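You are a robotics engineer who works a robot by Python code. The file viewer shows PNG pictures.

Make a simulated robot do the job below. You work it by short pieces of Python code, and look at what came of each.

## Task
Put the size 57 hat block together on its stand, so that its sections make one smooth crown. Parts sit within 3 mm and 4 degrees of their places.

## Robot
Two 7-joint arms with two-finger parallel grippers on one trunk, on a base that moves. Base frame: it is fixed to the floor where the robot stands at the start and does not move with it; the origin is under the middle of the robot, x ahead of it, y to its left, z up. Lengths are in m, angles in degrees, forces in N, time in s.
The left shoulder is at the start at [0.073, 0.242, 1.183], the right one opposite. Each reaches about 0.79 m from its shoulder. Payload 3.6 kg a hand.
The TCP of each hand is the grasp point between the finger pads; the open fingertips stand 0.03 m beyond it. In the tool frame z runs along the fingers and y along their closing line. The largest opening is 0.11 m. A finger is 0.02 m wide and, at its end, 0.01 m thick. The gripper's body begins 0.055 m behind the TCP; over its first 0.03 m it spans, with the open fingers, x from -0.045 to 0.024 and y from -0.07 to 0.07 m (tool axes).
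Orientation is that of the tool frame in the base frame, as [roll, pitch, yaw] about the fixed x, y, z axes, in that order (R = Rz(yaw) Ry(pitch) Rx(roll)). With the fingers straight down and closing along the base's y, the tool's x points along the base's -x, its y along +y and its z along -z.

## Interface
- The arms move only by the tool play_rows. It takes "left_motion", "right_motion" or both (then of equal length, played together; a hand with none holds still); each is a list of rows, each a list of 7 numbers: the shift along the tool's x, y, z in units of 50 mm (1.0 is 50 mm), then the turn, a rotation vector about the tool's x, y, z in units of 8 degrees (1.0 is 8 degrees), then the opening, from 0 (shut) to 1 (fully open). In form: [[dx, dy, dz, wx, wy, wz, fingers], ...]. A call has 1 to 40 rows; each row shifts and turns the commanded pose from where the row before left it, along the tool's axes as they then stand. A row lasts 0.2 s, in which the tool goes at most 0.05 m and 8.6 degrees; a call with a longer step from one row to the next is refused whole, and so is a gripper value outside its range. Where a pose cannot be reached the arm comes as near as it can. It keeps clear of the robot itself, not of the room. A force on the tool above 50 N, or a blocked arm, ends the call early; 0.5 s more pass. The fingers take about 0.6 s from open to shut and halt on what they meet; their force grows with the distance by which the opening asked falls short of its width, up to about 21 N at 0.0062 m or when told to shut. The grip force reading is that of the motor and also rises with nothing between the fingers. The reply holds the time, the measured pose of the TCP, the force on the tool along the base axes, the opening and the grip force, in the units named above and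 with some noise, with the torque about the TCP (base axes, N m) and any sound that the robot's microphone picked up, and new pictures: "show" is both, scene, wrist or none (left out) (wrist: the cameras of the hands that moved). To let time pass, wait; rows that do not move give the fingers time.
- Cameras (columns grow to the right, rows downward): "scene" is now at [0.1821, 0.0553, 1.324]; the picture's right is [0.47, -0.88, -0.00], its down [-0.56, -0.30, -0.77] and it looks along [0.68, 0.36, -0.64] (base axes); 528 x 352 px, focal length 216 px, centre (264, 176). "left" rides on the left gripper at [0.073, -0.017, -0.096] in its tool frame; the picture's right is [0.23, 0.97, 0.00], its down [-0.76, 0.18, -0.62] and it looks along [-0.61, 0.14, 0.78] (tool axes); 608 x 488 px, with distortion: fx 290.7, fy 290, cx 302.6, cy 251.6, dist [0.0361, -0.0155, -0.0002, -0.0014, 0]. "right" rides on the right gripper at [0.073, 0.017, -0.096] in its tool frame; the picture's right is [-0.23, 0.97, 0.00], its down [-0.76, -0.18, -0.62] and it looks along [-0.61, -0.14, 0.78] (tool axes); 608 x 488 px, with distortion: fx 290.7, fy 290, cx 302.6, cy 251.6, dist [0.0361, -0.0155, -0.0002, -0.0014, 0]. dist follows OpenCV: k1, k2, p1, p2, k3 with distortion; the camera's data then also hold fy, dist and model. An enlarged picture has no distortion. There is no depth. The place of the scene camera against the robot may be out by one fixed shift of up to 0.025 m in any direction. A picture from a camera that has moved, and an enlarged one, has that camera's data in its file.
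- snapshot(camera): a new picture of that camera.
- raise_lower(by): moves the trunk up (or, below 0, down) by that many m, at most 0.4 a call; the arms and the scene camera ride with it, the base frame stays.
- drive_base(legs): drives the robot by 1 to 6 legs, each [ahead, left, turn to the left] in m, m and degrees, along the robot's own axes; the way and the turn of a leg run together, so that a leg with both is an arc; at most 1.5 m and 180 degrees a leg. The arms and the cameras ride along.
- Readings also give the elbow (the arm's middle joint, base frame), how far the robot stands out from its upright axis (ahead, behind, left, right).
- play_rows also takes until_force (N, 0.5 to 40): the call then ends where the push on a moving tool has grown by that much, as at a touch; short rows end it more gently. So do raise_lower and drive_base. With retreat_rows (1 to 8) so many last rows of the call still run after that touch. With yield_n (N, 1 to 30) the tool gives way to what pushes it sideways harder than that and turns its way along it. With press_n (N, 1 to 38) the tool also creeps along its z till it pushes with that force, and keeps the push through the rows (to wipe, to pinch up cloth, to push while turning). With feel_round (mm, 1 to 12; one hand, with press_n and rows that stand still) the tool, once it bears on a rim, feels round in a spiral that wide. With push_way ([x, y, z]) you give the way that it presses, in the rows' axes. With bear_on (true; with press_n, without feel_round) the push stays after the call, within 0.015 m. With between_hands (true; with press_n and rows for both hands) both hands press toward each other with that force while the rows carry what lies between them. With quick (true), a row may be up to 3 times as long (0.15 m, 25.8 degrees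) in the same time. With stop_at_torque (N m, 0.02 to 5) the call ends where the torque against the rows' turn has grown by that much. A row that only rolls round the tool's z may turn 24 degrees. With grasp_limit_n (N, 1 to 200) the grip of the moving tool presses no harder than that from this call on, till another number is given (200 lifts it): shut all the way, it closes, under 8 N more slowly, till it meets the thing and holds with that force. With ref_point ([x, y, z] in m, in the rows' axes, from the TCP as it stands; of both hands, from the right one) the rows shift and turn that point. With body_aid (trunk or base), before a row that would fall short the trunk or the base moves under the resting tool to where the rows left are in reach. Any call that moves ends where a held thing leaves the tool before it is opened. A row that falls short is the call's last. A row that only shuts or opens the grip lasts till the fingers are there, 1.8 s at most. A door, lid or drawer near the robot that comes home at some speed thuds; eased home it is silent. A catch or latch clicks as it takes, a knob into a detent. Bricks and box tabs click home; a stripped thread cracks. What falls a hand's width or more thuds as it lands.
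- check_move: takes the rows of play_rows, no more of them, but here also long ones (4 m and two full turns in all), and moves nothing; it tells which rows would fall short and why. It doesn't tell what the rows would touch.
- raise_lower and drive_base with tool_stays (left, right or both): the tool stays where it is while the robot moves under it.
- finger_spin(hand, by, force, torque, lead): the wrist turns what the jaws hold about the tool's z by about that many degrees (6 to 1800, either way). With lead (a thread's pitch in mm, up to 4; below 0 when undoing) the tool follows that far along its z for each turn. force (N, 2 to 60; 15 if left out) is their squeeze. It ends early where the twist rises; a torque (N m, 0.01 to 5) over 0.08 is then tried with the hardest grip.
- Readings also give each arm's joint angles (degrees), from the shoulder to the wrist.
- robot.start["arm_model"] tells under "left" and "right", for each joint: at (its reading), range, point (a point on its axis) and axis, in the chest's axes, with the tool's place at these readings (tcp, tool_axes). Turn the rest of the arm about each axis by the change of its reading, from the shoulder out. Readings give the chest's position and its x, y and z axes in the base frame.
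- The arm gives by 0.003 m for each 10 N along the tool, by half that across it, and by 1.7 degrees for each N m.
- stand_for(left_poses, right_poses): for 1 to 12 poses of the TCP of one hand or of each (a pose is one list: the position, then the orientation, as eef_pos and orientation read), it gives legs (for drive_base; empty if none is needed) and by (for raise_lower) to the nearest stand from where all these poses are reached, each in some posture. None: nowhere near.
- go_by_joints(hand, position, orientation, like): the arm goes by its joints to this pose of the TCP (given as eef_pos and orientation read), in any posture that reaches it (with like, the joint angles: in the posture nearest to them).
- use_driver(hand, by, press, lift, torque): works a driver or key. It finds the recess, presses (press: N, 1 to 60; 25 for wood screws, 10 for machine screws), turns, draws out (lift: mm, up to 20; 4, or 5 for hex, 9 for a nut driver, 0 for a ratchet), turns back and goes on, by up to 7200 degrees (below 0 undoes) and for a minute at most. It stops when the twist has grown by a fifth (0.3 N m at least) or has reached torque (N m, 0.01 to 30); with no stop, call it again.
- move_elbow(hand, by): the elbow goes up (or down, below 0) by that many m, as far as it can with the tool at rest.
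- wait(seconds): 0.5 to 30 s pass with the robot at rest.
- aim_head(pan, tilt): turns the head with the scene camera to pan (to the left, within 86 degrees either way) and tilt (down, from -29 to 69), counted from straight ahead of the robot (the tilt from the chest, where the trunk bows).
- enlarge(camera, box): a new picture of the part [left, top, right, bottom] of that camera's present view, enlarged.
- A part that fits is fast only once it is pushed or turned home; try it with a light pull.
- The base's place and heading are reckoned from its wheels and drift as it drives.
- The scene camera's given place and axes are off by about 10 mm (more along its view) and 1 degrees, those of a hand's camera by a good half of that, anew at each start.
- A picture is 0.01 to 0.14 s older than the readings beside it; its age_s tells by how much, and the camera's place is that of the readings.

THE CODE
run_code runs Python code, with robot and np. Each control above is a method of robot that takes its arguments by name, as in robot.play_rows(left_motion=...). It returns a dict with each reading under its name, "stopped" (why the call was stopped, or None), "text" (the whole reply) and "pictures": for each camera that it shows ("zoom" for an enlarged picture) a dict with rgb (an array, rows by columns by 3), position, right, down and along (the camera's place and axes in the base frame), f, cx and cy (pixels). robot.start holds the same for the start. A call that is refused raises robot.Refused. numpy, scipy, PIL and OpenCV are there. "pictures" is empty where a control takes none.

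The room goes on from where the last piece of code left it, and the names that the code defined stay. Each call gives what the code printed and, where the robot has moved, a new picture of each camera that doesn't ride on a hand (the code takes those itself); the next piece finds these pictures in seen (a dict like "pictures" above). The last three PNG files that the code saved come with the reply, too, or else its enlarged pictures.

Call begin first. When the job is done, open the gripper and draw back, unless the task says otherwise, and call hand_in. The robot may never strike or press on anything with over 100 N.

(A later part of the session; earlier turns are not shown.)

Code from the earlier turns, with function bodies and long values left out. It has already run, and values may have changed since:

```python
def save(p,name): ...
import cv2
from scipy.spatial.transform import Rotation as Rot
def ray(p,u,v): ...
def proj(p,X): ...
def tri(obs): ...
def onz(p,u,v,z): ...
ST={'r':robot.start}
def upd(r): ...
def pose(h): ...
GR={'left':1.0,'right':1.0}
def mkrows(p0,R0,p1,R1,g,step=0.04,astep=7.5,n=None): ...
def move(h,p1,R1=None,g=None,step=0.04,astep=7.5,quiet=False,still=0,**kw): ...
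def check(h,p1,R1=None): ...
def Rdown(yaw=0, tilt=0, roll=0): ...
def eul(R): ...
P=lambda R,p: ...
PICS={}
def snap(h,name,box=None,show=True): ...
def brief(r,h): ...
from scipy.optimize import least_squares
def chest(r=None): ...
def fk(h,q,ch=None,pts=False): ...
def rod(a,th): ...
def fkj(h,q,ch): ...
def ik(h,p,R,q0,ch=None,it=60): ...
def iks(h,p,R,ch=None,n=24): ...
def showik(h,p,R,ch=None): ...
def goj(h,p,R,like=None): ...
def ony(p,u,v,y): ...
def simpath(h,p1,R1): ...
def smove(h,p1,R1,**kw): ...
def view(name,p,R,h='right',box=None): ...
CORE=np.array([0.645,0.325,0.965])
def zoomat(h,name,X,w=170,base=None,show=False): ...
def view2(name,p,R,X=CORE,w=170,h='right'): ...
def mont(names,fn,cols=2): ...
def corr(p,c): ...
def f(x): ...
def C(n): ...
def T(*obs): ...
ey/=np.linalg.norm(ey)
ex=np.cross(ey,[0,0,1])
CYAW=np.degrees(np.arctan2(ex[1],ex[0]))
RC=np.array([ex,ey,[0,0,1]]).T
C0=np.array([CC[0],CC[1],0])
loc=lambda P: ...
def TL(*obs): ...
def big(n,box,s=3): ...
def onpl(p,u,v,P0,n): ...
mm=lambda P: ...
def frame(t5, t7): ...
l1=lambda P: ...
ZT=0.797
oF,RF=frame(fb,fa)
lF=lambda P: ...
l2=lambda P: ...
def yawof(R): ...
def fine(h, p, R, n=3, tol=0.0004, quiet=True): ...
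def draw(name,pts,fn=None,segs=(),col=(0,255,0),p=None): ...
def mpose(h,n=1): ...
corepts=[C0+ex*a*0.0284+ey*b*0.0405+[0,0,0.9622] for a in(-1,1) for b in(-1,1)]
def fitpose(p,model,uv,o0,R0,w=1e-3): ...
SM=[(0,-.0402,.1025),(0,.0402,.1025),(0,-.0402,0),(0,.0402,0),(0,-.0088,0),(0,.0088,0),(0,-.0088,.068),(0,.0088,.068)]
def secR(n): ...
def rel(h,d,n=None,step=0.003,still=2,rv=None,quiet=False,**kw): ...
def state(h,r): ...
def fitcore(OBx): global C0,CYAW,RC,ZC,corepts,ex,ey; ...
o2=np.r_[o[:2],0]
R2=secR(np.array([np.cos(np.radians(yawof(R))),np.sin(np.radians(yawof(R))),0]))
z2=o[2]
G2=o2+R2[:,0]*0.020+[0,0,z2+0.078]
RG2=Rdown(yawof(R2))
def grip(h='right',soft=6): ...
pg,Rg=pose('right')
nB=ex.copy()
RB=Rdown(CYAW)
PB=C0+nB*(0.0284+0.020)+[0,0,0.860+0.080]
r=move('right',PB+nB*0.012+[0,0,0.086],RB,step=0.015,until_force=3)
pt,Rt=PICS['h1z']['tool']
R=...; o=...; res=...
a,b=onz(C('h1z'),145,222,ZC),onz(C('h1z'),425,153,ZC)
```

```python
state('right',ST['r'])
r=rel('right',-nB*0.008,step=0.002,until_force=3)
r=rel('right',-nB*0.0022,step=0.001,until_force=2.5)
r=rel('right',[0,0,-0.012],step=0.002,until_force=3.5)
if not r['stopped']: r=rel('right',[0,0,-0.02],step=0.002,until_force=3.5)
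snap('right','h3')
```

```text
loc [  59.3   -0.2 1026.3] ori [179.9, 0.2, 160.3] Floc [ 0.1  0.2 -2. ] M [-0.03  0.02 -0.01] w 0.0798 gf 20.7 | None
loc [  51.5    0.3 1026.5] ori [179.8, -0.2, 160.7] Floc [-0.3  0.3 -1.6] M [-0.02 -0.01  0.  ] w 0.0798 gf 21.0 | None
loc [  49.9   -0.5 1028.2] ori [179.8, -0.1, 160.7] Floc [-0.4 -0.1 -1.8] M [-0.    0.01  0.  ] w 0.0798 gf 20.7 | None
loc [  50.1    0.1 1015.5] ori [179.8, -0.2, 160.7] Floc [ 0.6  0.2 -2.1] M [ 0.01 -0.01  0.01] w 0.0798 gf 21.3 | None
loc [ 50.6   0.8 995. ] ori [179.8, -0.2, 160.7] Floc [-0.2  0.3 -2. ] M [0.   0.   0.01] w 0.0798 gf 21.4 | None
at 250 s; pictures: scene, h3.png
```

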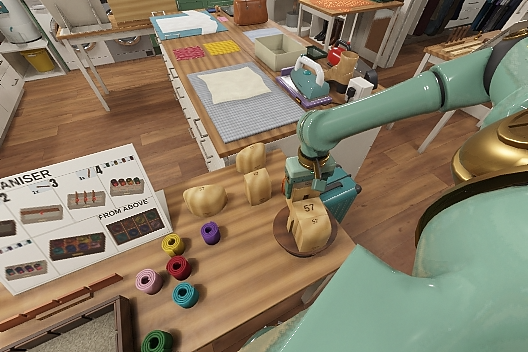

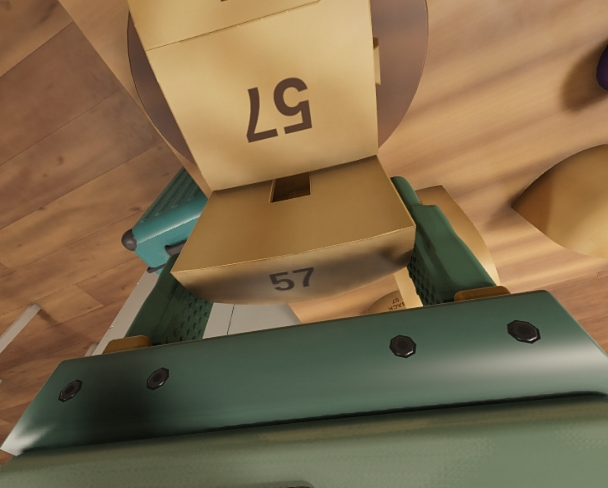

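```python
r=rel('right',[0,0,-0.025],step=0.003,until_force=6)
if not r['stopped']:
    r=rel('right',[0,0,-0.025],step=0.003,until_force=6)
if not r['stopped']:
    r=rel('right',[0,0,0.9368-pose('right')[0][2]],step=0.001,until_force=6)
r=upd(robot.wait(seconds=0.5));state('right',r)
snap('right','h4')
```

```text
loc [ 50.    0.4 971.9] ori [179.8, -0.1, 160.7] Floc [ 0.3 -0.2 -2.1] M [-0.01 -0.   -0.01] w 0.0798 gf 21.1 | None
loc [ 50.1   0.5 945.4] ori [179.8, -0.1, 160.7] Floc [ 0.2  0.3 -1.5] M [-0.02  0.02 -0.03] w 0.0798 gf 21.6 | None
loc [ 51.    0.8 939.5] ori [179.8, -0.1, 160.7] Floc [-0.7  0.7  5.7] M [-0.02 -0.03  0.02] w 0.0798 gf 21.0 | stopped in row 11 (right hand): the force on the tool changed by as much as was asked; the commanded pose now lies on the row's line, as far along as the tool got
   >> stopped in row 11 (right hand): the force on the tool changed by as much as was asked; the commanded pose now lies on the row's line, as far along as the tool got
loc [ 51.    0.9 939.5] ori [179.8, -0.1, 160.7] Floc [-0.3  0.1 -1.4] M [0.01 0.   0.01] w 0.0798 gf 21.0 | None
at 257 s; pictures: scene, h4.png
```

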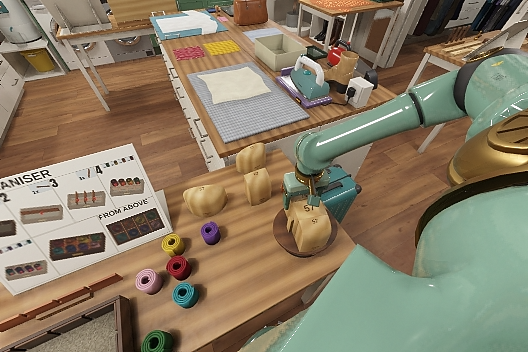

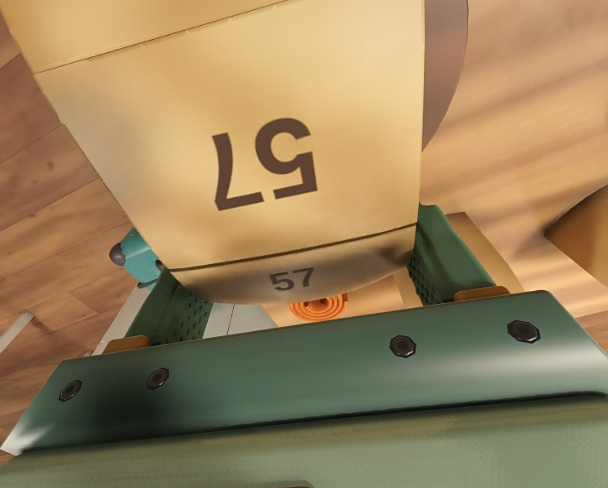

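```python
r=rel('right',-nB*0.0015,step=0.0005,until_force=3)
snap('right','h5',show=False)
GR['right']=0.95
r=rel('right',[0,0,0],n=1,still=3)
r=rel('right',[0,0,0.10],step=0.015,until_force=5)
GR['right']=1.0
view2('i2',[0.665,0.335,1.10],Rdown(70),X=CORE,w=260)
mont(['h5','i2z'],'m1.png')
```

```text
loc [ 49.1   1.2 940.3] ori [179.8, -0.1, 160.6] Floc [ 0.7 -0.6 -1.9] M [-0.03 -0.07  0.  ] w 0.0798 gf 20.6 | None
loc [ 48.3   1.9 938.7] ori [179.8, -0.1, 160.6] Floc [ 0.1 -0.3  0. ] M [ 0.01  0.04 -0.03] w 0.1048 gf 0.2 | None
loc [  49.1    0.6 1039. ] ori [179.8, -0.1, 160.6] Floc [-0.1  0.1  0.4] M [ 0.   -0.01  0.  ] w 0.1048 gf 0.1 | None
i2 [0.6642, 0.3342, 1.1011] [-179.8, -0.3, -109.8] [53.0, 94.0, -70.6, 137.5, 103.3, -89.6, 13.8]
at 268 s; pictures: scene, m1.png
```

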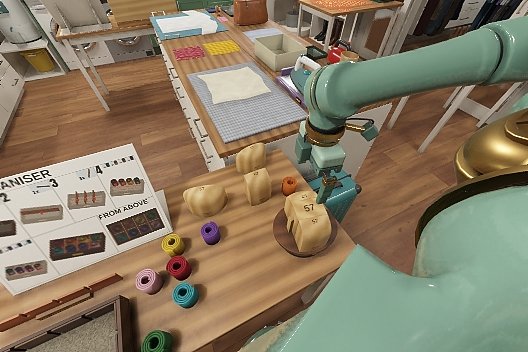

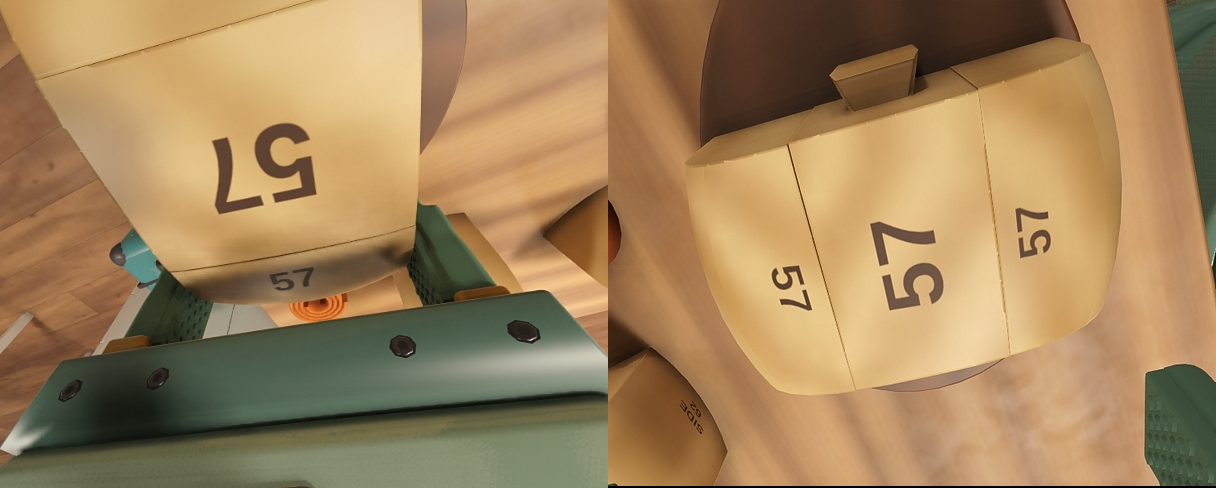

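```python
r=smove('right',[0.76,0.40,1.20],Rdown(70),quiet=True)
r=smove('right',[0.84,0.46,1.22],Rdown(70),quiet=True)
r=upd(robot.raise_lower(by=-0.14)); brief(r,'right');print(r['chest position'])
oF=oF+[-0.002,-0.006,0]
view2('f1',[0.93,0.525,1.00],Rdown(160),X=oF+[0,0,0.86],w=330)
view2('f2',[0.95,0.48,1.01],Rdown(125,5),X=oF+[0,0,0.86],w=300)
view2('f3',oF+RF[:,0]*0.028+[0,0,1.01],Rdown(70),X=oF+[0,0,0.86],w=330)
mont(['f1z','f2z','f3z','f3'],'m1.png')
```

```text
right t 273.4 pos [0.8375, 0.4591, 1.0797] ori [-179.9, 0.3, -109.7] F [0.2, 0.0, -0.1] M [-0.01, -0.01, 0.01] w 0.1095 gf 0.0 stop None
   >> stops so far: 1
[0.3737, 0.6608, 1.2303]
f1 [0.9312, 0.5254, 0.9976] [179.8, 0.2, -20.3] [76.7, 35.7, -65.1, 79.2, 115.0, -123.8, -66.4]
f2 [0.9493, 0.478, 1.0113] [-179.9, 5.1, -54.8] [80.1, 40.4, -66.6, 72.7, 120.7, -120.4, -42.8]
f3 [0.896, 0.5425, 1.0113] [-179.6, 0.1, -110.1] [86.9, 40.0, -81.1, 89.6, 119.6, -113.1, 28.1]
at 282 s; pictures: scene, m1.png
```

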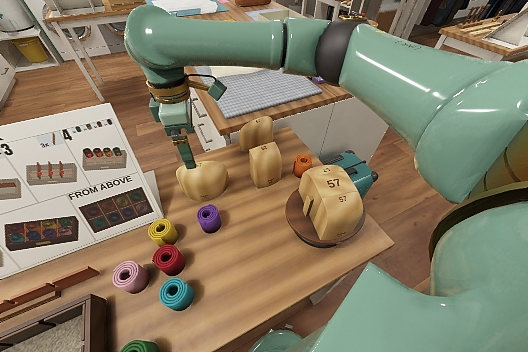

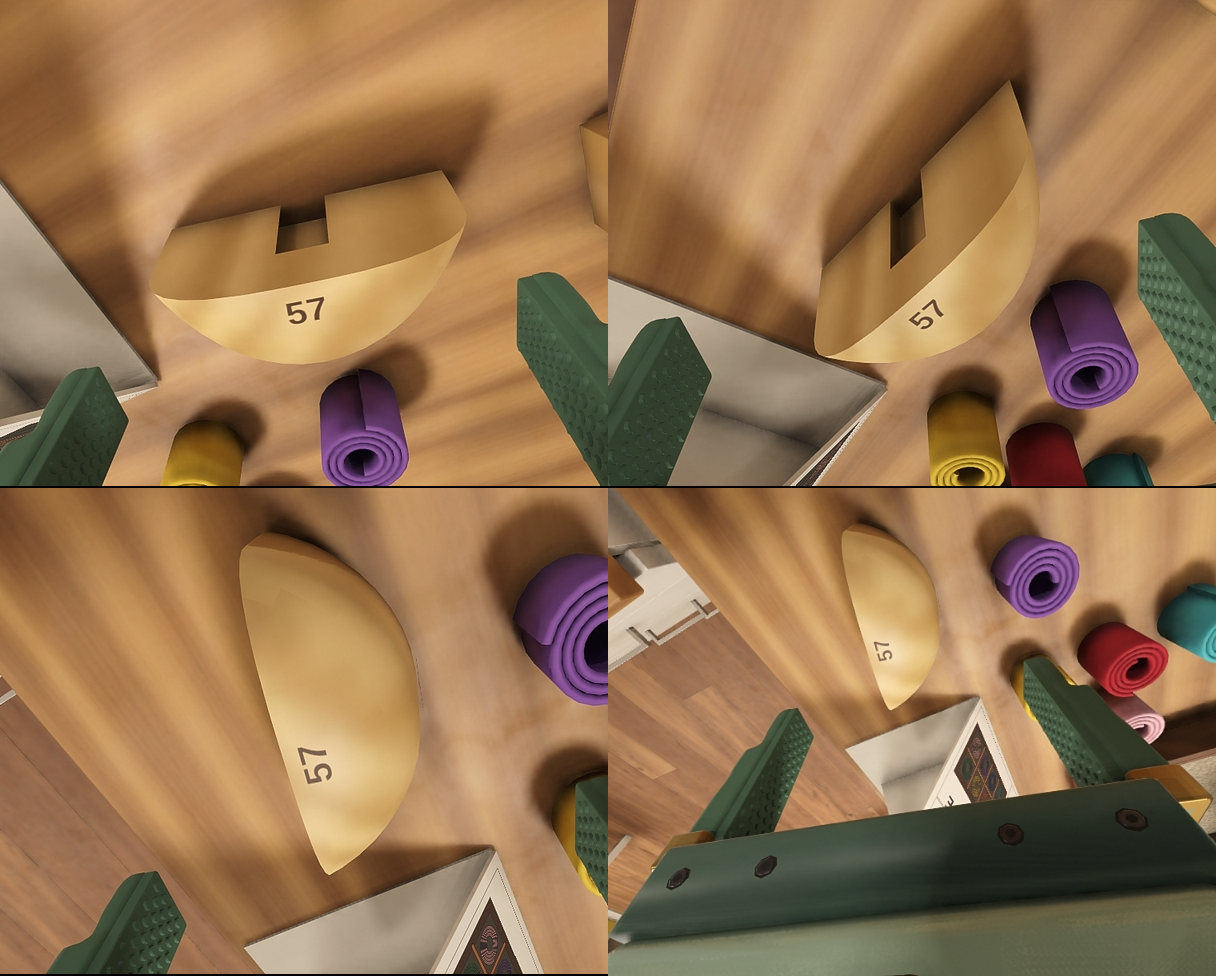

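```python
FO={'f1z':[(175,228),(442,170),(280,206),(325,195),(275,254),(328,242)],'f2z':[(214,268),(402,80),(283,200),(313,168),(282,268),(318,233)]}
def fitend(FO,o0,yaw0,w0=0.072,s0=0.0118):
    def pts(x):
        R=Rot.from_euler('z',x[3]).as_matrix();w,s=x[4:6]
        return np.array([(0,-w,0),(0,w,0),(0,-s,0),(0,s,0),(0,-s,.068),(0,s,.068)])@R.T+x[:3]
    f=lambda x:np.concatenate([(proj(C(n),pts(x))-np.array(FO[n])).ravel() for n in FO])
    s=least_squares(f,np.r_[o0[:2],ZT,np.radians(yaw0),w0,s0],x_scale=0.001);print(s.x,np.degrees(s.x[3]),s.fun.reshape(len(FO),-1).round(1))
    return s.x[:3],Rot.from_euler('z',s.x[3]).as_matrix()
oF3,RF=fitend(FO,oF,160)
lF=lambda P:((P-oF3)@RF*1000).round(1)
P,e=T(('f1z',306,310),('f2z',319,315),('f3z',316,278));print('label',lF(P),e);labF=(P-oF3)@RF
print('top edge',[lF(onpl(C('f1z'),*uv,oF3,RF[:,0])) for uv in[(160,297),(200,300),(250,294),(305,285),(360,271),(420,251),(460,231)]])
print('apex',[lF(onz(C('f3z'),*uv,oF3[2]+0.05)) for uv in[(385,110),(405,145),(416,185),(420,215),(418,250)]])
```

```text
[0.9242 0.5308 0.7989 2.7649 0.0721 0.012 ] 158.41807785992643 [[-2.1  0.1 -1.5 -0.1  0.4 -1.3 -0.1  0.  -0.  -0.6  1.5  0.2]
 [ 0.9 -0.1 -0.4 -0.5 -0.2 -0.7  0.5  0.4  0.5  0.   0.9  1.4]]
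label [ 11.3  -0.8 103.8] [0.1, 0.6, 0.6]
top edge [array([ -0. , -59.7,  90. ]), array([  0. , -40.8, 100.8]), array([ -0. , -20.2, 104.4]), array([ -0. ,   1.3, 106.1]), array([ -0. ,  22.3, 103.3]), array([ 0. , 45.8, 96.1]), array([ 0. , 63.2, 84.6])]
apex [array([48.3, 43.2, 50. ]), array([54.4, 28.8, 50. ]), array([56.7, 12.1, 50. ]), array([56.6, -0.9, 50. ]), array([ 53.4, -16.7,  50. ])]
at 282 s; pictures: none, as the robot has not moved
```

```python
GF=np.r_[oF3[:2],0]+RF[:,0]*0.0272+[0,0,0.8955];RGF=Rdown(yawof(RF)-90)
r=move('right',GF+[0,0,0.06],RGF,g=0.75,step=0.02,still=2,quiet=True)
r=move('right',GF,RGF,step=0.02,until_force=5)
fine('right',GF,RGF)
snap('right','f4',show=False);snap('right','f4z',[130,20,480,301],show=False)
grip(soft=5)
r=upd(robot.wait(seconds=0.5));state('right',r)
snap('right','f5',show=False);snap('right','f5z',[130,20,480,301],show=False)
pgF=pose('right')
mont(['f4','f5'],'m1.png')
```

```text
right t 286.8 pos [0.9009, 0.5415, 0.8956] ori [180.0, -0.2, -111.5] F [-0.7, -0.2, -0.1] M [0.0, 0.0, 0.0] w 0.0829 gf 0.1 stop None
   >> stops so far: 1
err mm [ 2.1  0.6 -0.9] deg [-0.19  0.07 -0.02]
loc [167.6 286.5 894.7] ori [180.0, -0.1, -111.7] Floc [ 0.4 -0.3  0.5] M [-0.02 -0.01  0.01] w 0.0535 gf 6.0 | None
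loc [167.8 286.4 894.6] ori [179.9, -0.1, -111.5] Floc [ 0.6 -0.8  1.7] M [-0.03  0.06  0.  ] w 0.0529 gf 20.5 | None
loc [167.8 286.4 894.6] ori [179.9, -0.1, -111.5] Floc [ 0.1 -0.7  1.8] M [-0.01  0.06  0.04] w 0.0529 gf 20.5 | None
at 295 s; pictures: scene, m1.png
```

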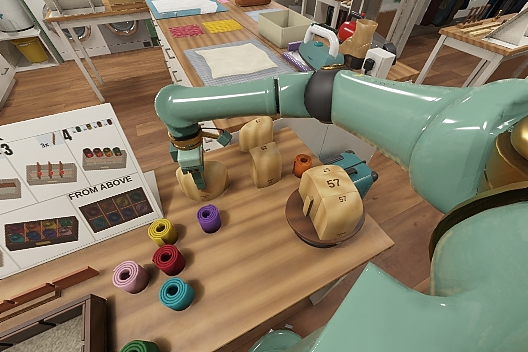

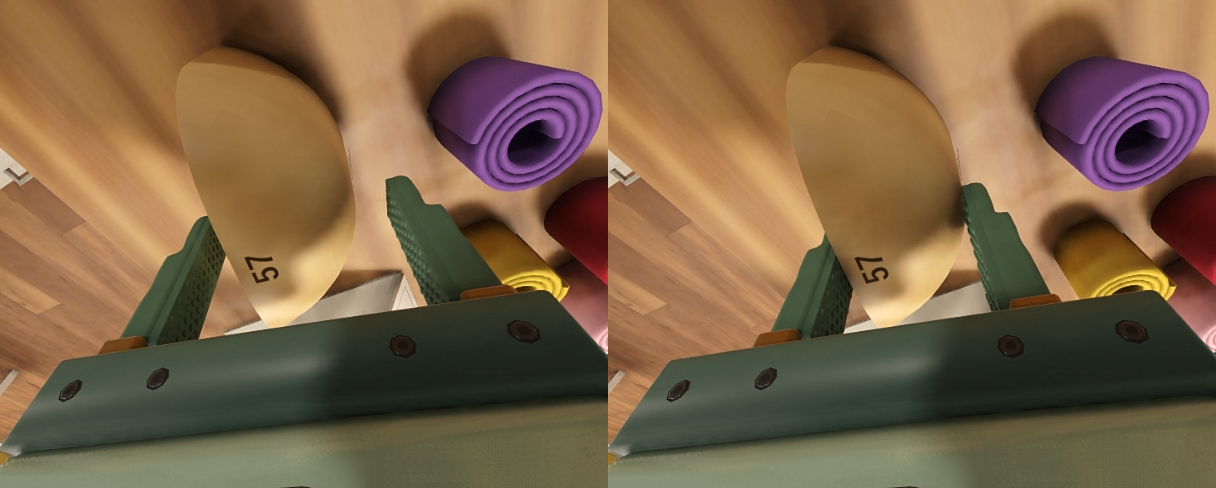

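```python
r=rel('right',[0,0,0.010],step=0.003)
snap('right','f6z',[130,20,480,301],show=False)
for i in range(3):
    r=upd(robot.wait(seconds=2));state('right',r)
snap('right','f7z',[130,20,480,301],show=False)
def diffim(a,b):
    A=cv2.cvtColor(PICS[a]['rgb'],cv2.COLOR_RGB2GRAY);B=cv2.cvtColor(PICS[b]['rgb'],cv2.COLOR_RGB2GRAY);return np.dstack([A,B,B])
mont([diffim('f5z','f6z'),diffim('f6z','f7z')],'m1.png')
```

```text
loc [167.  287.7 905.4] ori [180.0, -0.1, -111.5] Floc [-0.1 -0.2 -2.6] M [-0.01  0.01 -0.01] w 0.0531 gf 20.5 | None
loc [167.  287.7 905.3] ori [180.0, -0.1, -111.5] Floc [ 0.2 -0.2 -2.8] M [-0.01 -0.03  0.01] w 0.0531 gf 20.2 | None
loc [167.  287.7 905.3] ori [180.0, -0.1, -111.5] Floc [ 0.3  0.  -2.8] M [-0.02  0.07  0.01] w 0.0531 gf 20.1 | None
loc [167.  287.7 905.3] ori [180.0, -0.1, -111.5] Floc [-0.1 -0.  -2.7] M [-0.05 -0.02 -0.05] w 0.0531 gf 20.1 | None
at 302 s; pictures: scene, m1.png
```

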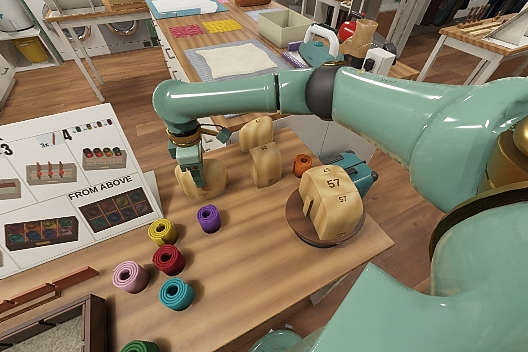

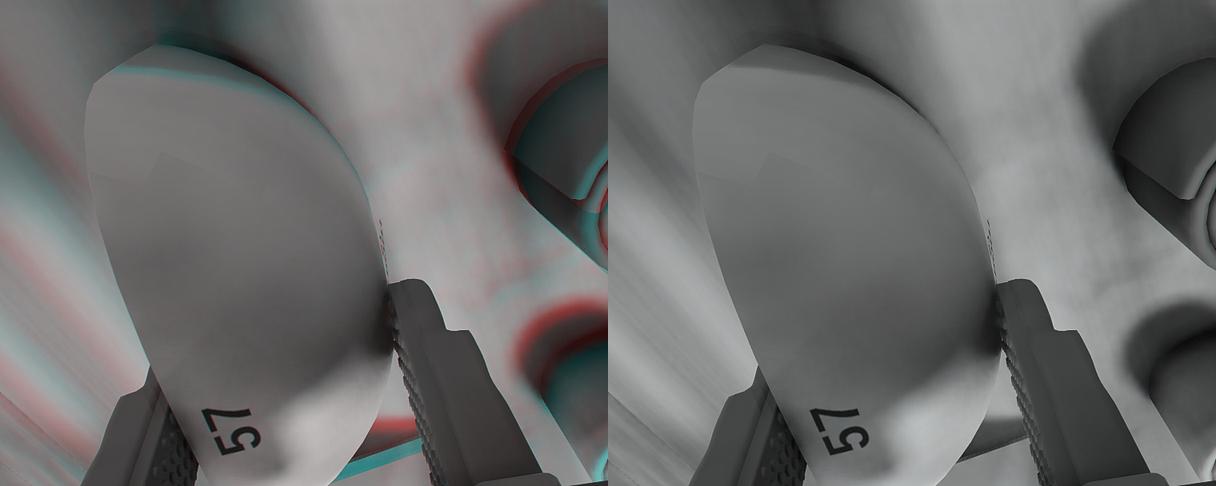

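```python
pg,Rg=pose('right')
r=move('right',[pg[0],pg[1],1.05],step=0.02,quiet=True)
r=smove('right',[0.80,0.38,1.05],Rdown(110),step=0.02,astep=5,quiet=True)
r=upd(robot.raise_lower(by=0.14)); brief(r,'right');print(r['chest position'])
nF=-ey;RPF=Rdown(CYAW+180)
PF=C0+nF*(0.0405+0.0266)+[0,0,0.860+0.097]
r=smove('right',PF+nF*0.015+[0,0,0.135],RPF,step=0.02,astep=5,still=2)
fine('right',PF+nF*0.015+[0,0,0.135],RPF);print(ST['r']['right_joint angles'],ST['r']['right_mean force'])
snap('right','f8',show=False);snap('right','f8z',[130,20,480,301],show=False)
S=robot.snapshot(camera='scene')['pictures']['scene'];u,v=proj(S,PF+[0,0,0.03])[0];print(u,v)
snap('scene','s3',[int(u-54),int(v-36),int(u+54),int(v+36)])
mont(['f8',diffim('f7z','f8z')],'m1.png')
```

```text
right t 309.0 pos [0.8002, 0.3822, 1.1886] ori [-179.8, 0.2, -70.1] F [-0.8, 0.0, -2.5] M [-0.01, 0.02, 0.0] w 0.0531 gf 19.9 stop None
   >> stops so far: 1
[0.3486, 0.6538, 1.367]
right t 312.0 pos [0.6173, 0.2492, 1.0918] ori [179.9, -0.2, -19.9] F [-0.7, 0.8, -1.1] M [0.03, -0.01, 0.01] w 0.0531 gf 20.3 stop None
   >> stops so far: 1
err mm [ 0.9 -0.1  0.1] deg [ 0.1   0.28 -0.15]
[56.3, 112.2, -83.5, 136.1, 99.7, -73.4, -100.6] [-0.14, -0.44, -2.84]
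330.55261903390044 199.9015660032802
at 316 s; pictures: scene, s3.png, m1.png
```

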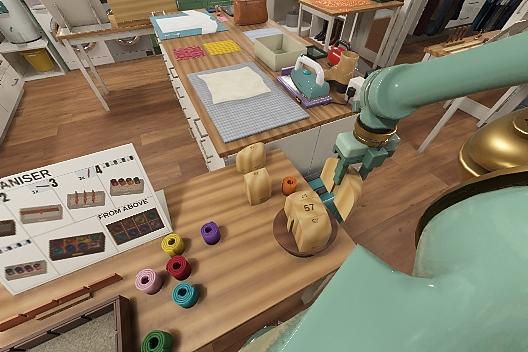

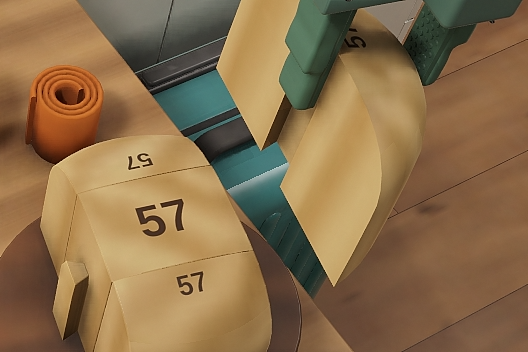

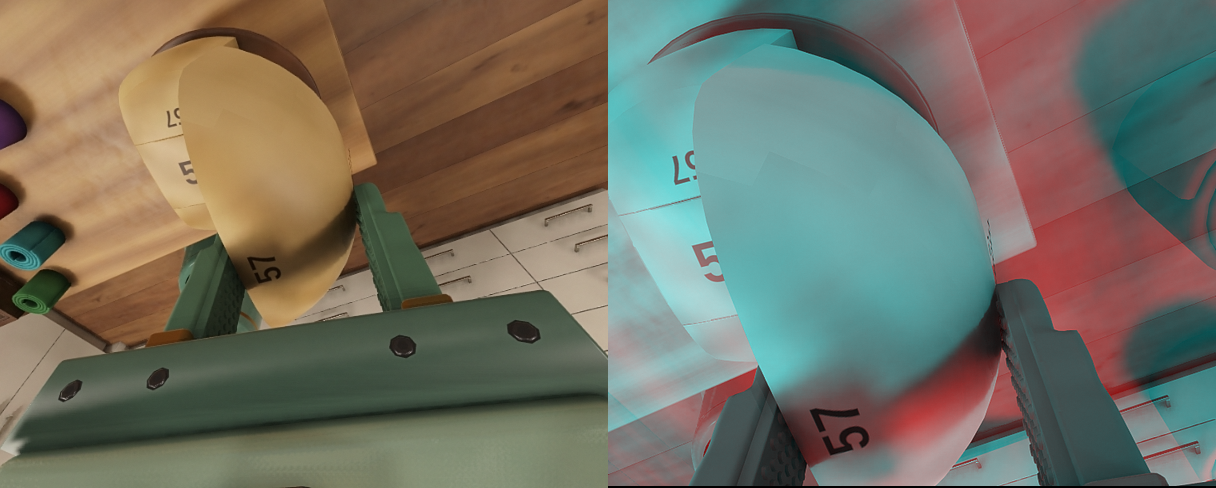

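```python
print('in tool at grasp',pgF[1].T@(oF3-pgF[0])*1000, np.degrees(Rot.from_matrix(RF.T@pgF[1]@Rdown(-90).T).as_rotvec()))
def intool(n,uv,z):
    p=C(n);pt,Rt=p['tool'];return (Rt.T@(onz(p,*uv,pt[2]+z)-pt)*1000).round(1)
zl=oF3[2]+labF[2]-pgF[0][2]
print('label in tool',intool('f7z',(230,429),zl),'expected',(pgF[1].T@(oF3+RF@labF-pgF[0])*1000).round(1))
r=move('right',PF+nF*0.015+[0,0,0.086],RPF,step=0.015,until_force=3)
fine('right',PF+nF*0.015+[0,0,0.086],RPF);state('right',ST['r'])
snap('right','f9',show=False);snap('right','f9z',[120,0,300,144])
snap('scene','s3',[int(u-60),int(v-26),int(u+30),int(v+34)])
save(PICS['f9'],'m1.png')
```

```text
in tool at grasp [  0.9971 -25.4162  95.6481] [ 0.1001 -0.0999  0.0818]
label in tool [ -0.1 -14.3  -8.1] expected [  0.4 -13.9  -8.1]
right t 318.9 pos [0.619, 0.2514, 1.0416] ori [-179.7, -0.2, -19.8] F [0.0, 0.4, -3.5] M [-0.01, 0.01, 0.0] w 0.0531 gf 20.0 stop None
   >> stops so far: 1
err mm [ 0.6 -1.   0.8] deg [-0.19  0.07 -0.15]
loc [   0.9  -82.9 1043.8] ori [179.8, 0.0, -19.8] Floc [-0.1  0.1 -2.7] M [-0.04  0.02  0.02] w 0.0531 gf 20.0 | None
at 323 s; pictures: scene, f9z.png, s3.png, m1.png
```

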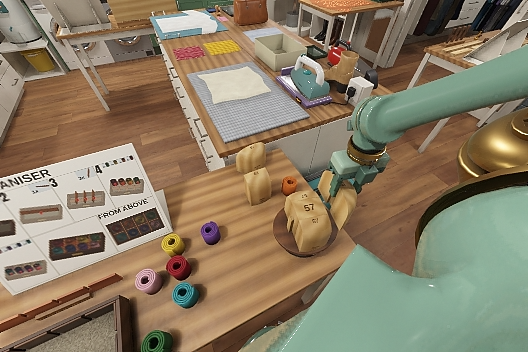

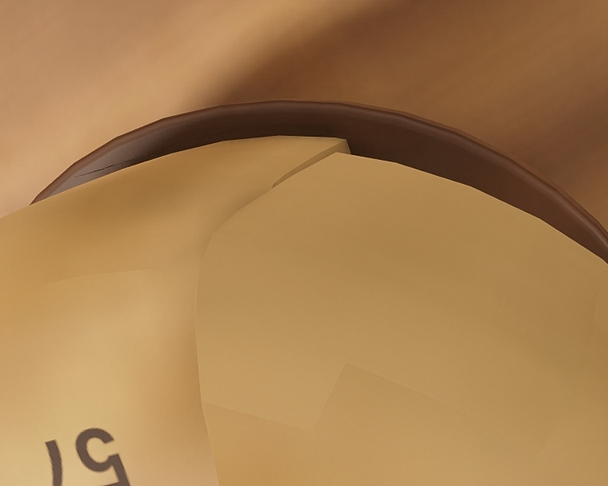

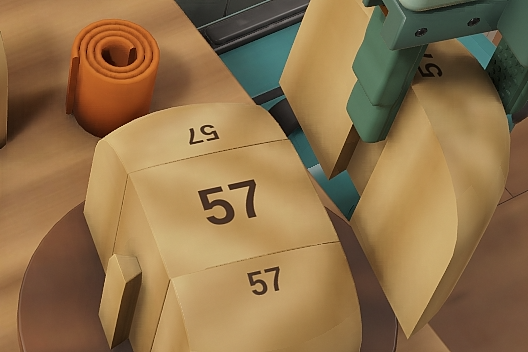

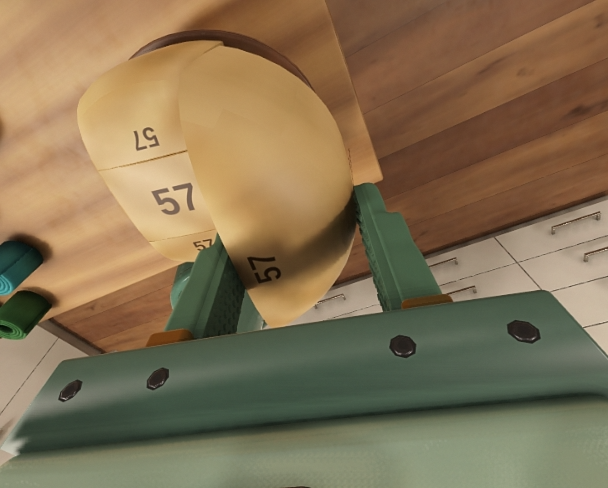

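```python
p=C('f9z')
print('front corner',[mm(onz(p,337,152,z)) for z in(0.947,0.98)],'side corner',[mm(onz(p,346,139,z)) for z in(0.861,0.90)])
p=C('f9');print('core seams',mm(onz(p,100,169,0.963)),mm(onz(p,150,241,0.963)))
p=PICS['s3']
print('scene core',[mm(onz(p,*uv,0.963)) for uv in[(128,174),(289,139),(339,241),(170,278)]])
print('scene slot',[mm(onz(p,*uv,0.947)) for uv in[(331,179),(351,222),(279,107),(409,340)]])
```

```text
front corner [array([ 72.6, -55.2, 947. ]), array([ 72.9, -62.9, 980. ])] side corner [array([ 73.7, -38. , 861. ]), array([ 73.8, -46.7, 900. ])]
core seams [ 29.8  40.6 963. ] [-28.3  41.3 963. ]
scene core [array([ 30.5,  32.8, 963. ]), array([ 31.3, -51.8, 963. ]), array([-28.2, -51.8, 963. ]), array([-27.9,  31.9, 963. ])]
scene slot [array([ 13.2, -70.1, 947. ]), array([-12.1, -69.3, 947. ]), array([ 60.9, -62. , 947. ]), array([-75.8, -68.7, 947. ])]
at 323 s; pictures: none, as the robot has not moved
```

```python
r=rel('right',-nF*0.011+ex*0.0006,step=0.002,until_force=3)
for i in range(7):
    r=rel('right',-nF*0.001,n=1,still=3,until_force=3)
    r=upd(robot.wait(seconds=0.5));F=np.array(r['right_mean force'])@RC
    if F[1]<-1.0: print('touch',F,mm(pose('right')[0]));break
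snap('right','f9z',[120,0,300,144])
snap('scene','s3',[int(u-60),int(v-26),int(u+30),int(v+34)])
```

```text
loc [   1.1  -72.  1043.5] ori [179.8, 0.0, -19.8] Floc [ 0.3 -0.5 -2.5] M [-0.    0.03  0.02] w 0.0531 gf 20.3 | None
loc [   0.1  -71.  1044.5] ori [179.8, 0.0, -19.8] Floc [ 0.2  0.  -2.9] M [0.   0.02 0.02] w 0.0531 gf 20.2 | None
loc [  -0.3  -70.4 1043.1] ori [179.8, 0.0, -19.8] Floc [ 0.1  0.2 -2.3] M [-0.01 -0.03 -0.02] w 0.0531 gf 20.1 | None
loc [  -0.5  -68.  1043. ] ori [179.8, 0.0, -19.8] Floc [ 0.2 -0.  -2.6] M [-0.04  0.02  0.03] w 0.053 gf 20.6 | None
loc [   1.5  -67.9 1044.3] ori [179.8, 0.0, -19.8] Floc [ 0.1  0.4 -2.5] M [ 0.01 -0.03 -0.02] w 0.053 gf 19.9 | None
loc [   1.6  -67.6 1043.9] ori [-179.8, 0.4, -19.8] Floc [ 0.1 -0.7 -2.5] M [-0.06  0.02  0.07] w 0.053 gf 19.9 | None
loc [   0.7  -66.6 1043.5] ori [180.0, 0.1, -19.7] Floc [ 1.  -2.3 -2.3] M [-0.26 -0.04 -0.01] w 0.053 gf 20.1 | None
touch [ 0.5465 -2.6612 -1.83  ] [   0.5  -66.6 1043.4]
at 334 s; pictures: scene, f9z.png, s3.png
```

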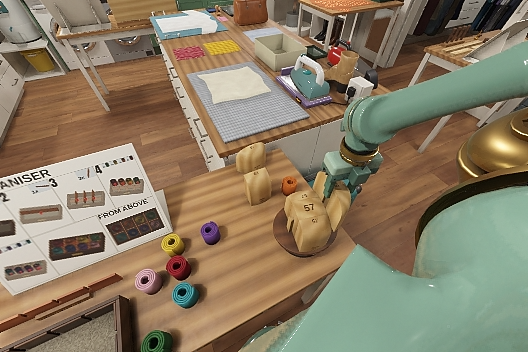

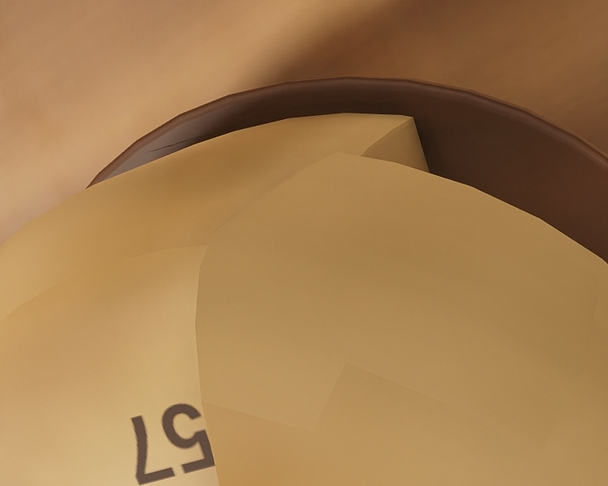

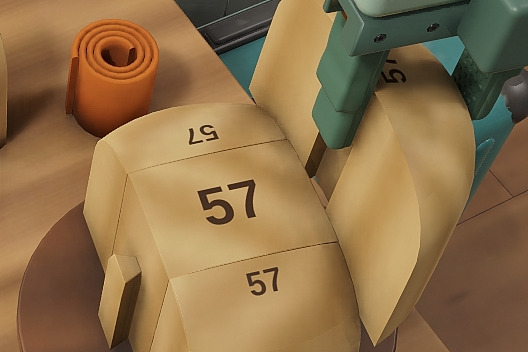

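```python
r=rel('right',nF*0.0004+[0,0,-0.010],step=0.002,until_force=4)
if not r['stopped']: r=rel('right',[0,0,-0.012],step=0.002,until_force=4)
if not r['stopped']: r=rel('right',[0,0,-0.012],step=0.002,until_force=4)
if not r['stopped']: r=rel('right',[0,0,1.001-pose('right')[0][2]],step=0.002,until_force=4)
snap('right','f9',show=True)
snap('scene','s3',[int(u-60),int(v-16),int(u+30),int(v+44)])
```

```text
loc [  -0.5  -66.7 1033.1] ori [179.9, 0.1, -19.7] Floc [ 0.3 -2.1 -1.8] M [-0.2  -0.05 -0.02] w 0.053 gf 20.2 | None
loc [   0.   -66.8 1021.3] ori [-179.8, 0.4, -19.8] Floc [-0.  -1.  -2.7] M [-0.1   0.03  0.01] w 0.053 gf 19.8 | None
loc [  -0.6  -66.6 1010.4] ori [-179.8, 0.3, -19.8] Floc [-0.2 -0.9 -2.3] M [-0.1  -0.02  0.  ] w 0.053 gf 20.0 | None
loc [   0.2  -67.1 1001.7] ori [-179.8, 0.0, -19.7] Floc [ 1.3 -1.2 -1.8] M [-0.08 -0.05  0.04] w 0.053 gf 20.2 | None
at 341 s; pictures: scene, f9.png, s3.png
```

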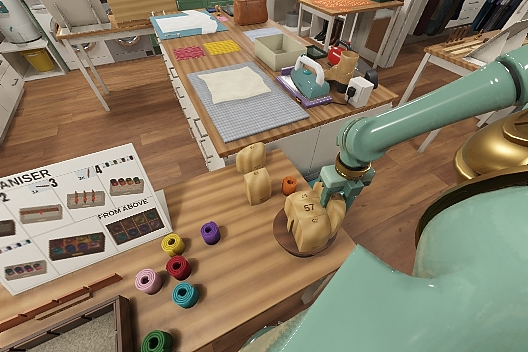

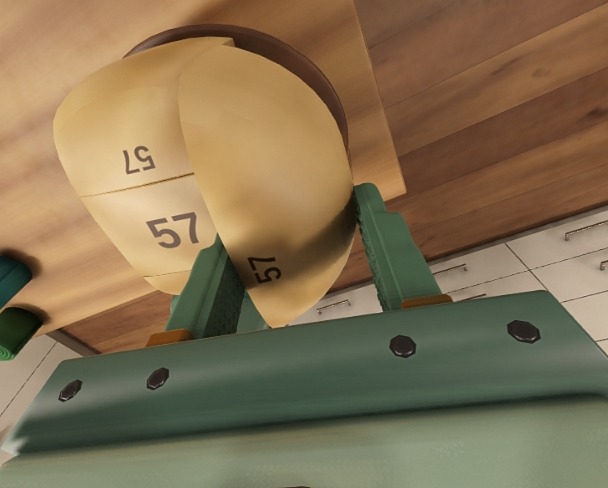

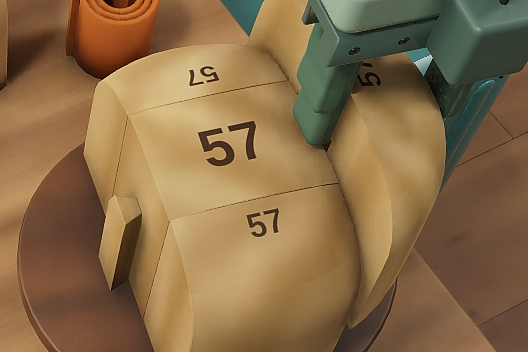

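```python
r=rel('right',[0,0,-0.002],step=0.001,until_force=3)
def ease(levels=(10,6,4,3,2,1.5,1)):
    w0=ST['r']['right_width']
    for g in levels:
        r=upd(robot.play_rows(right_motion=[[0,0,0,0,0,0,0.0]]*5,grasp_limit_n=g));print(g,end=' ');state('right',r)
        if r['stopped'] or r['right_width']<w0-0.006: break
ease()
snap('right','f9',show=True)
snap('scene','s3',[int(u-60),int(v-6),int(u+30),int(v+54)])
```

```text
loc [  0.1 -67.6 999.3] ori [180.0, 0.1, -19.7] Floc [ 0.6 -1.5 -2.1] M [-0.17 -0.01  0.07] w 0.053 gf 19.9 | None
10 loc [  0.1 -67.3 999. ] ori [179.9, 0.0, -19.7] Floc [-0.  -1.7 -2. ] M [-0.11 -0.06 -0.03] w 0.053 gf 11.0 | None
6 loc [  0.3 -67.7 998.9] ori [-179.8, -0.1, -19.7] Floc [-0.1 -0.6 -2.7] M [-0.08  0.01 -0.02] w 0.0531 gf 6.6 | None
4 loc [  0.4 -67.2 998.4] ori [-179.9, 0.0, -19.6] Floc [-0.  -0.5 -1.7] M [0.02 0.01 0.  ] w 0.0457 gf 0.0 | stopped in row 4 (right hand): the held thing left the tool; the commanded pose is now the measured one
   >> stopped in row 4 (right hand): the held thing left the tool; the commanded pose is now the measured one
at 346 s; pictures: scene, f9.png, s3.png
```

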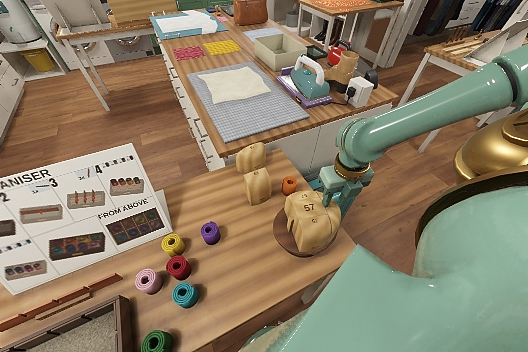

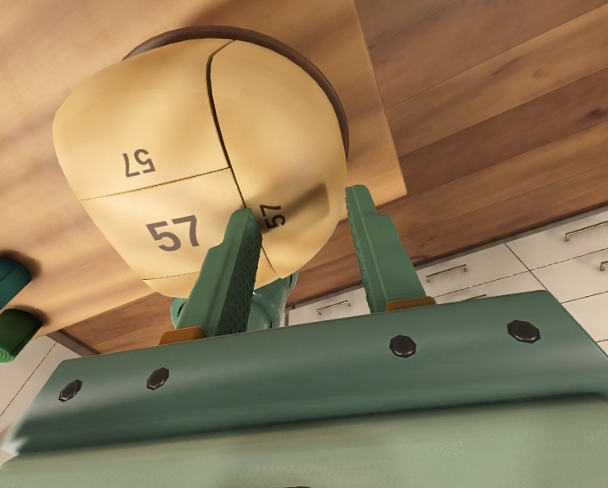

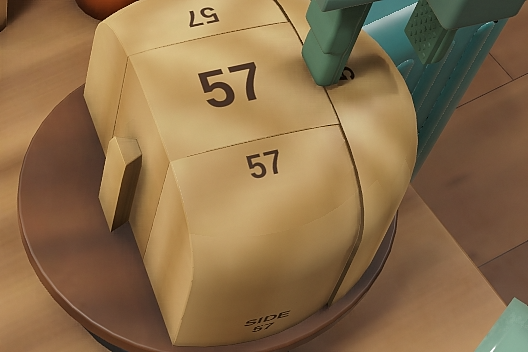

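```python
GR['right']=0.42
r=rel('right',[0,0,0.07],step=0.015,grasp_limit_n=200)
GR['right']=1.0
view2('n1',[0.64,0.30,1.08],Rdown(160),X=C0+[0,0,0.93]-ey*0.02,w=330)
view2('n2',[0.65,0.31,1.08],Rdown(70),X=C0+[0,0,0.93]-ey*0.02,w=330)
mont([draw('n1z',corepts),draw('n2z',corepts)],'m1.png')
```

```text
loc [  -0.7  -67.4 1069. ] ori [-180.0, 0.2, -19.7] Floc [-0.5  0.1  0.2] M [0.02 0.01 0.01] w 0.0457 gf 0.1 | None
n1 [0.6408, 0.2992, 1.0807] [-179.7, -0.2, -20.1] [53.9, 102.1, -79.5, 137.8, 96.3, -78.2, -86.1]
n2 [0.6503, 0.3119, 1.0785] [179.8, -0.2, -109.8] [49.4, 99.1, -72.7, 137.4, 98.5, -81.4, 7.0]
at 355 s; pictures: scene, m1.png
```

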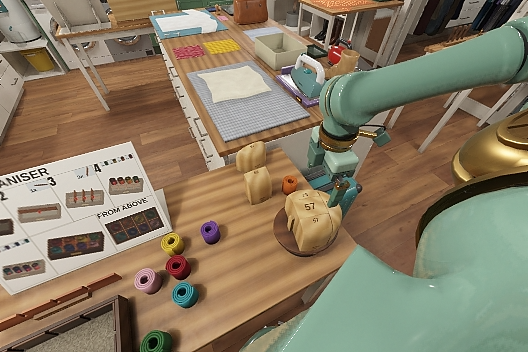

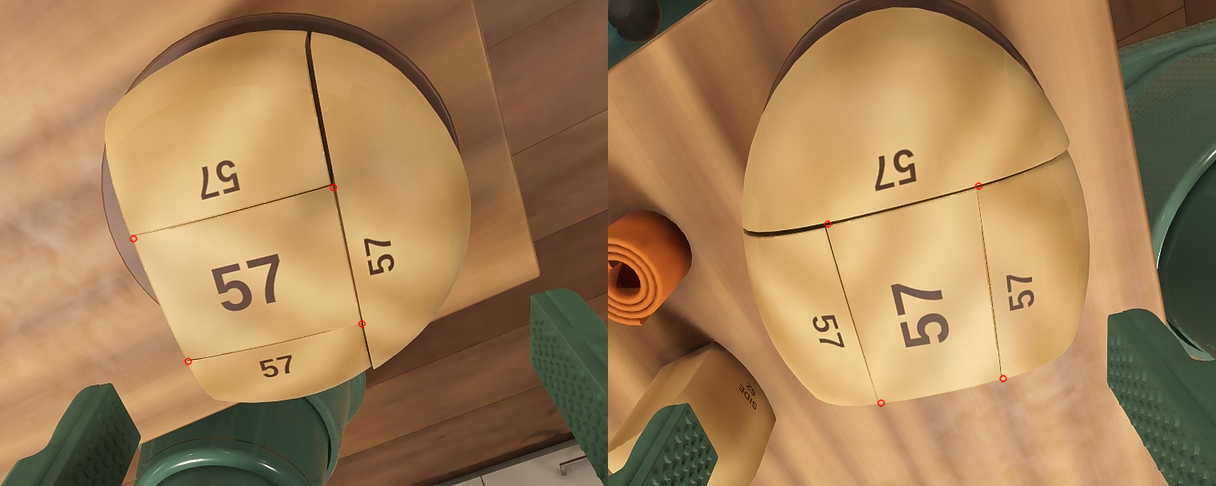

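```python
print('counter corner',T(('e6z',443,430),('e7',436,127),('e2z',538,314)))
print('back corner',onz(C('e7z'),338,41,ZT),T(('e6z',305,313),('e7z',329,281),('e2z',337,335)))
r=smove('right',[0.76,0.36,1.20],Rdown(90),quiet=True)
r=smove('right',[0.86,0.34,1.24],Rdown(100),quiet=True)
r=upd(robot.raise_lower(by=-0.16)); brief(r,'right');print(r['chest position'])
oB=np.array([1.008,0.297,0])
view2('b2',[0.975,0.29,1.02],Rdown(98),X=oB+[0,0,0.86],w=330)
view2('b3',[1.0,0.30,1.02],Rdown(175),X=oB+[0,0,0.86],w=330)
mont(['b2z','b2','b3z','b3'],'m1.png')
```

```text
counter corner (array([1.0753, 0.4097, 0.8361]), [2.2, 2.9, 1.0])
back corner [1.0077 0.3708 0.797 ] (array([0.9967, 0.3043, 0.9026]), [1.0, 0.7, 0.6])
right t 360.5 pos [0.8592, 0.3389, 1.0821] ori [179.8, 0.0, -79.7] F [0.1, 0.0, 0.4] M [0.01, 0.01, 0.0] w 0.1101 gf 0.0 stop None
   >> stops so far: 1
[0.3818, 0.6615, 1.2078]
b2 [0.9776, 0.2928, 1.018] [-180.0, 0.3, -81.8] [82.2, 53.8, -61.0, 61.9, 117.9, -124.5, -38.2]
b3 [0.9992, 0.2967, 1.0198] [179.9, -0.2, -5.3] [80.4, 46.2, -49.8, 53.0, 110.6, -130.6, -116.3]
at 366 s; pictures: scene, m1.png
```

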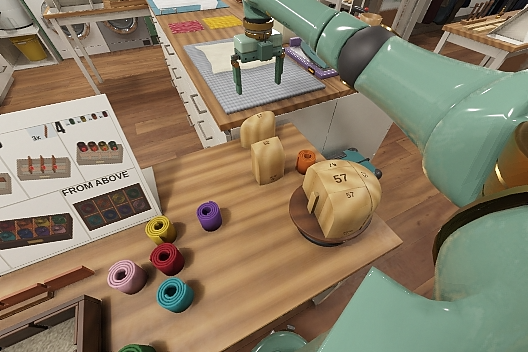

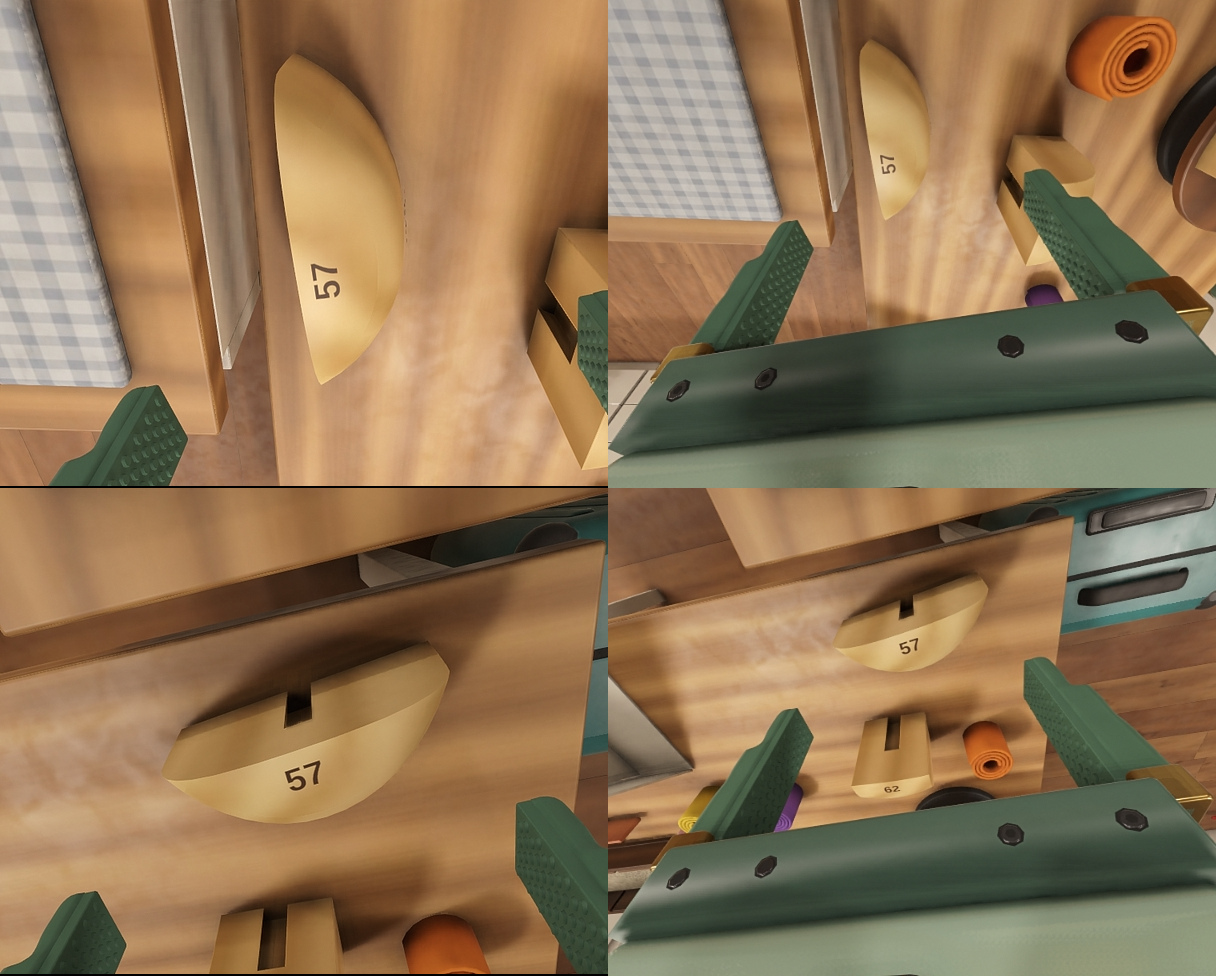

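```python
zoomat('right','b3y',oB+[0,0,0.85],220,PICS['b3'])
view2('b4',[1.0,0.28,0.98],Rdown(150,4),X=oB+[0,0,0.85],w=260)
mont(['b3y','b4z'],'m1.png')
```

```text
b4 [0.9978, 0.2812, 0.9818] [179.7, 4.0, -30.1] [80.0, 43.4, -50.9, 41.2, 107.5, -125.5, -102.1]
at 368 s; pictures: scene, m1.png
```

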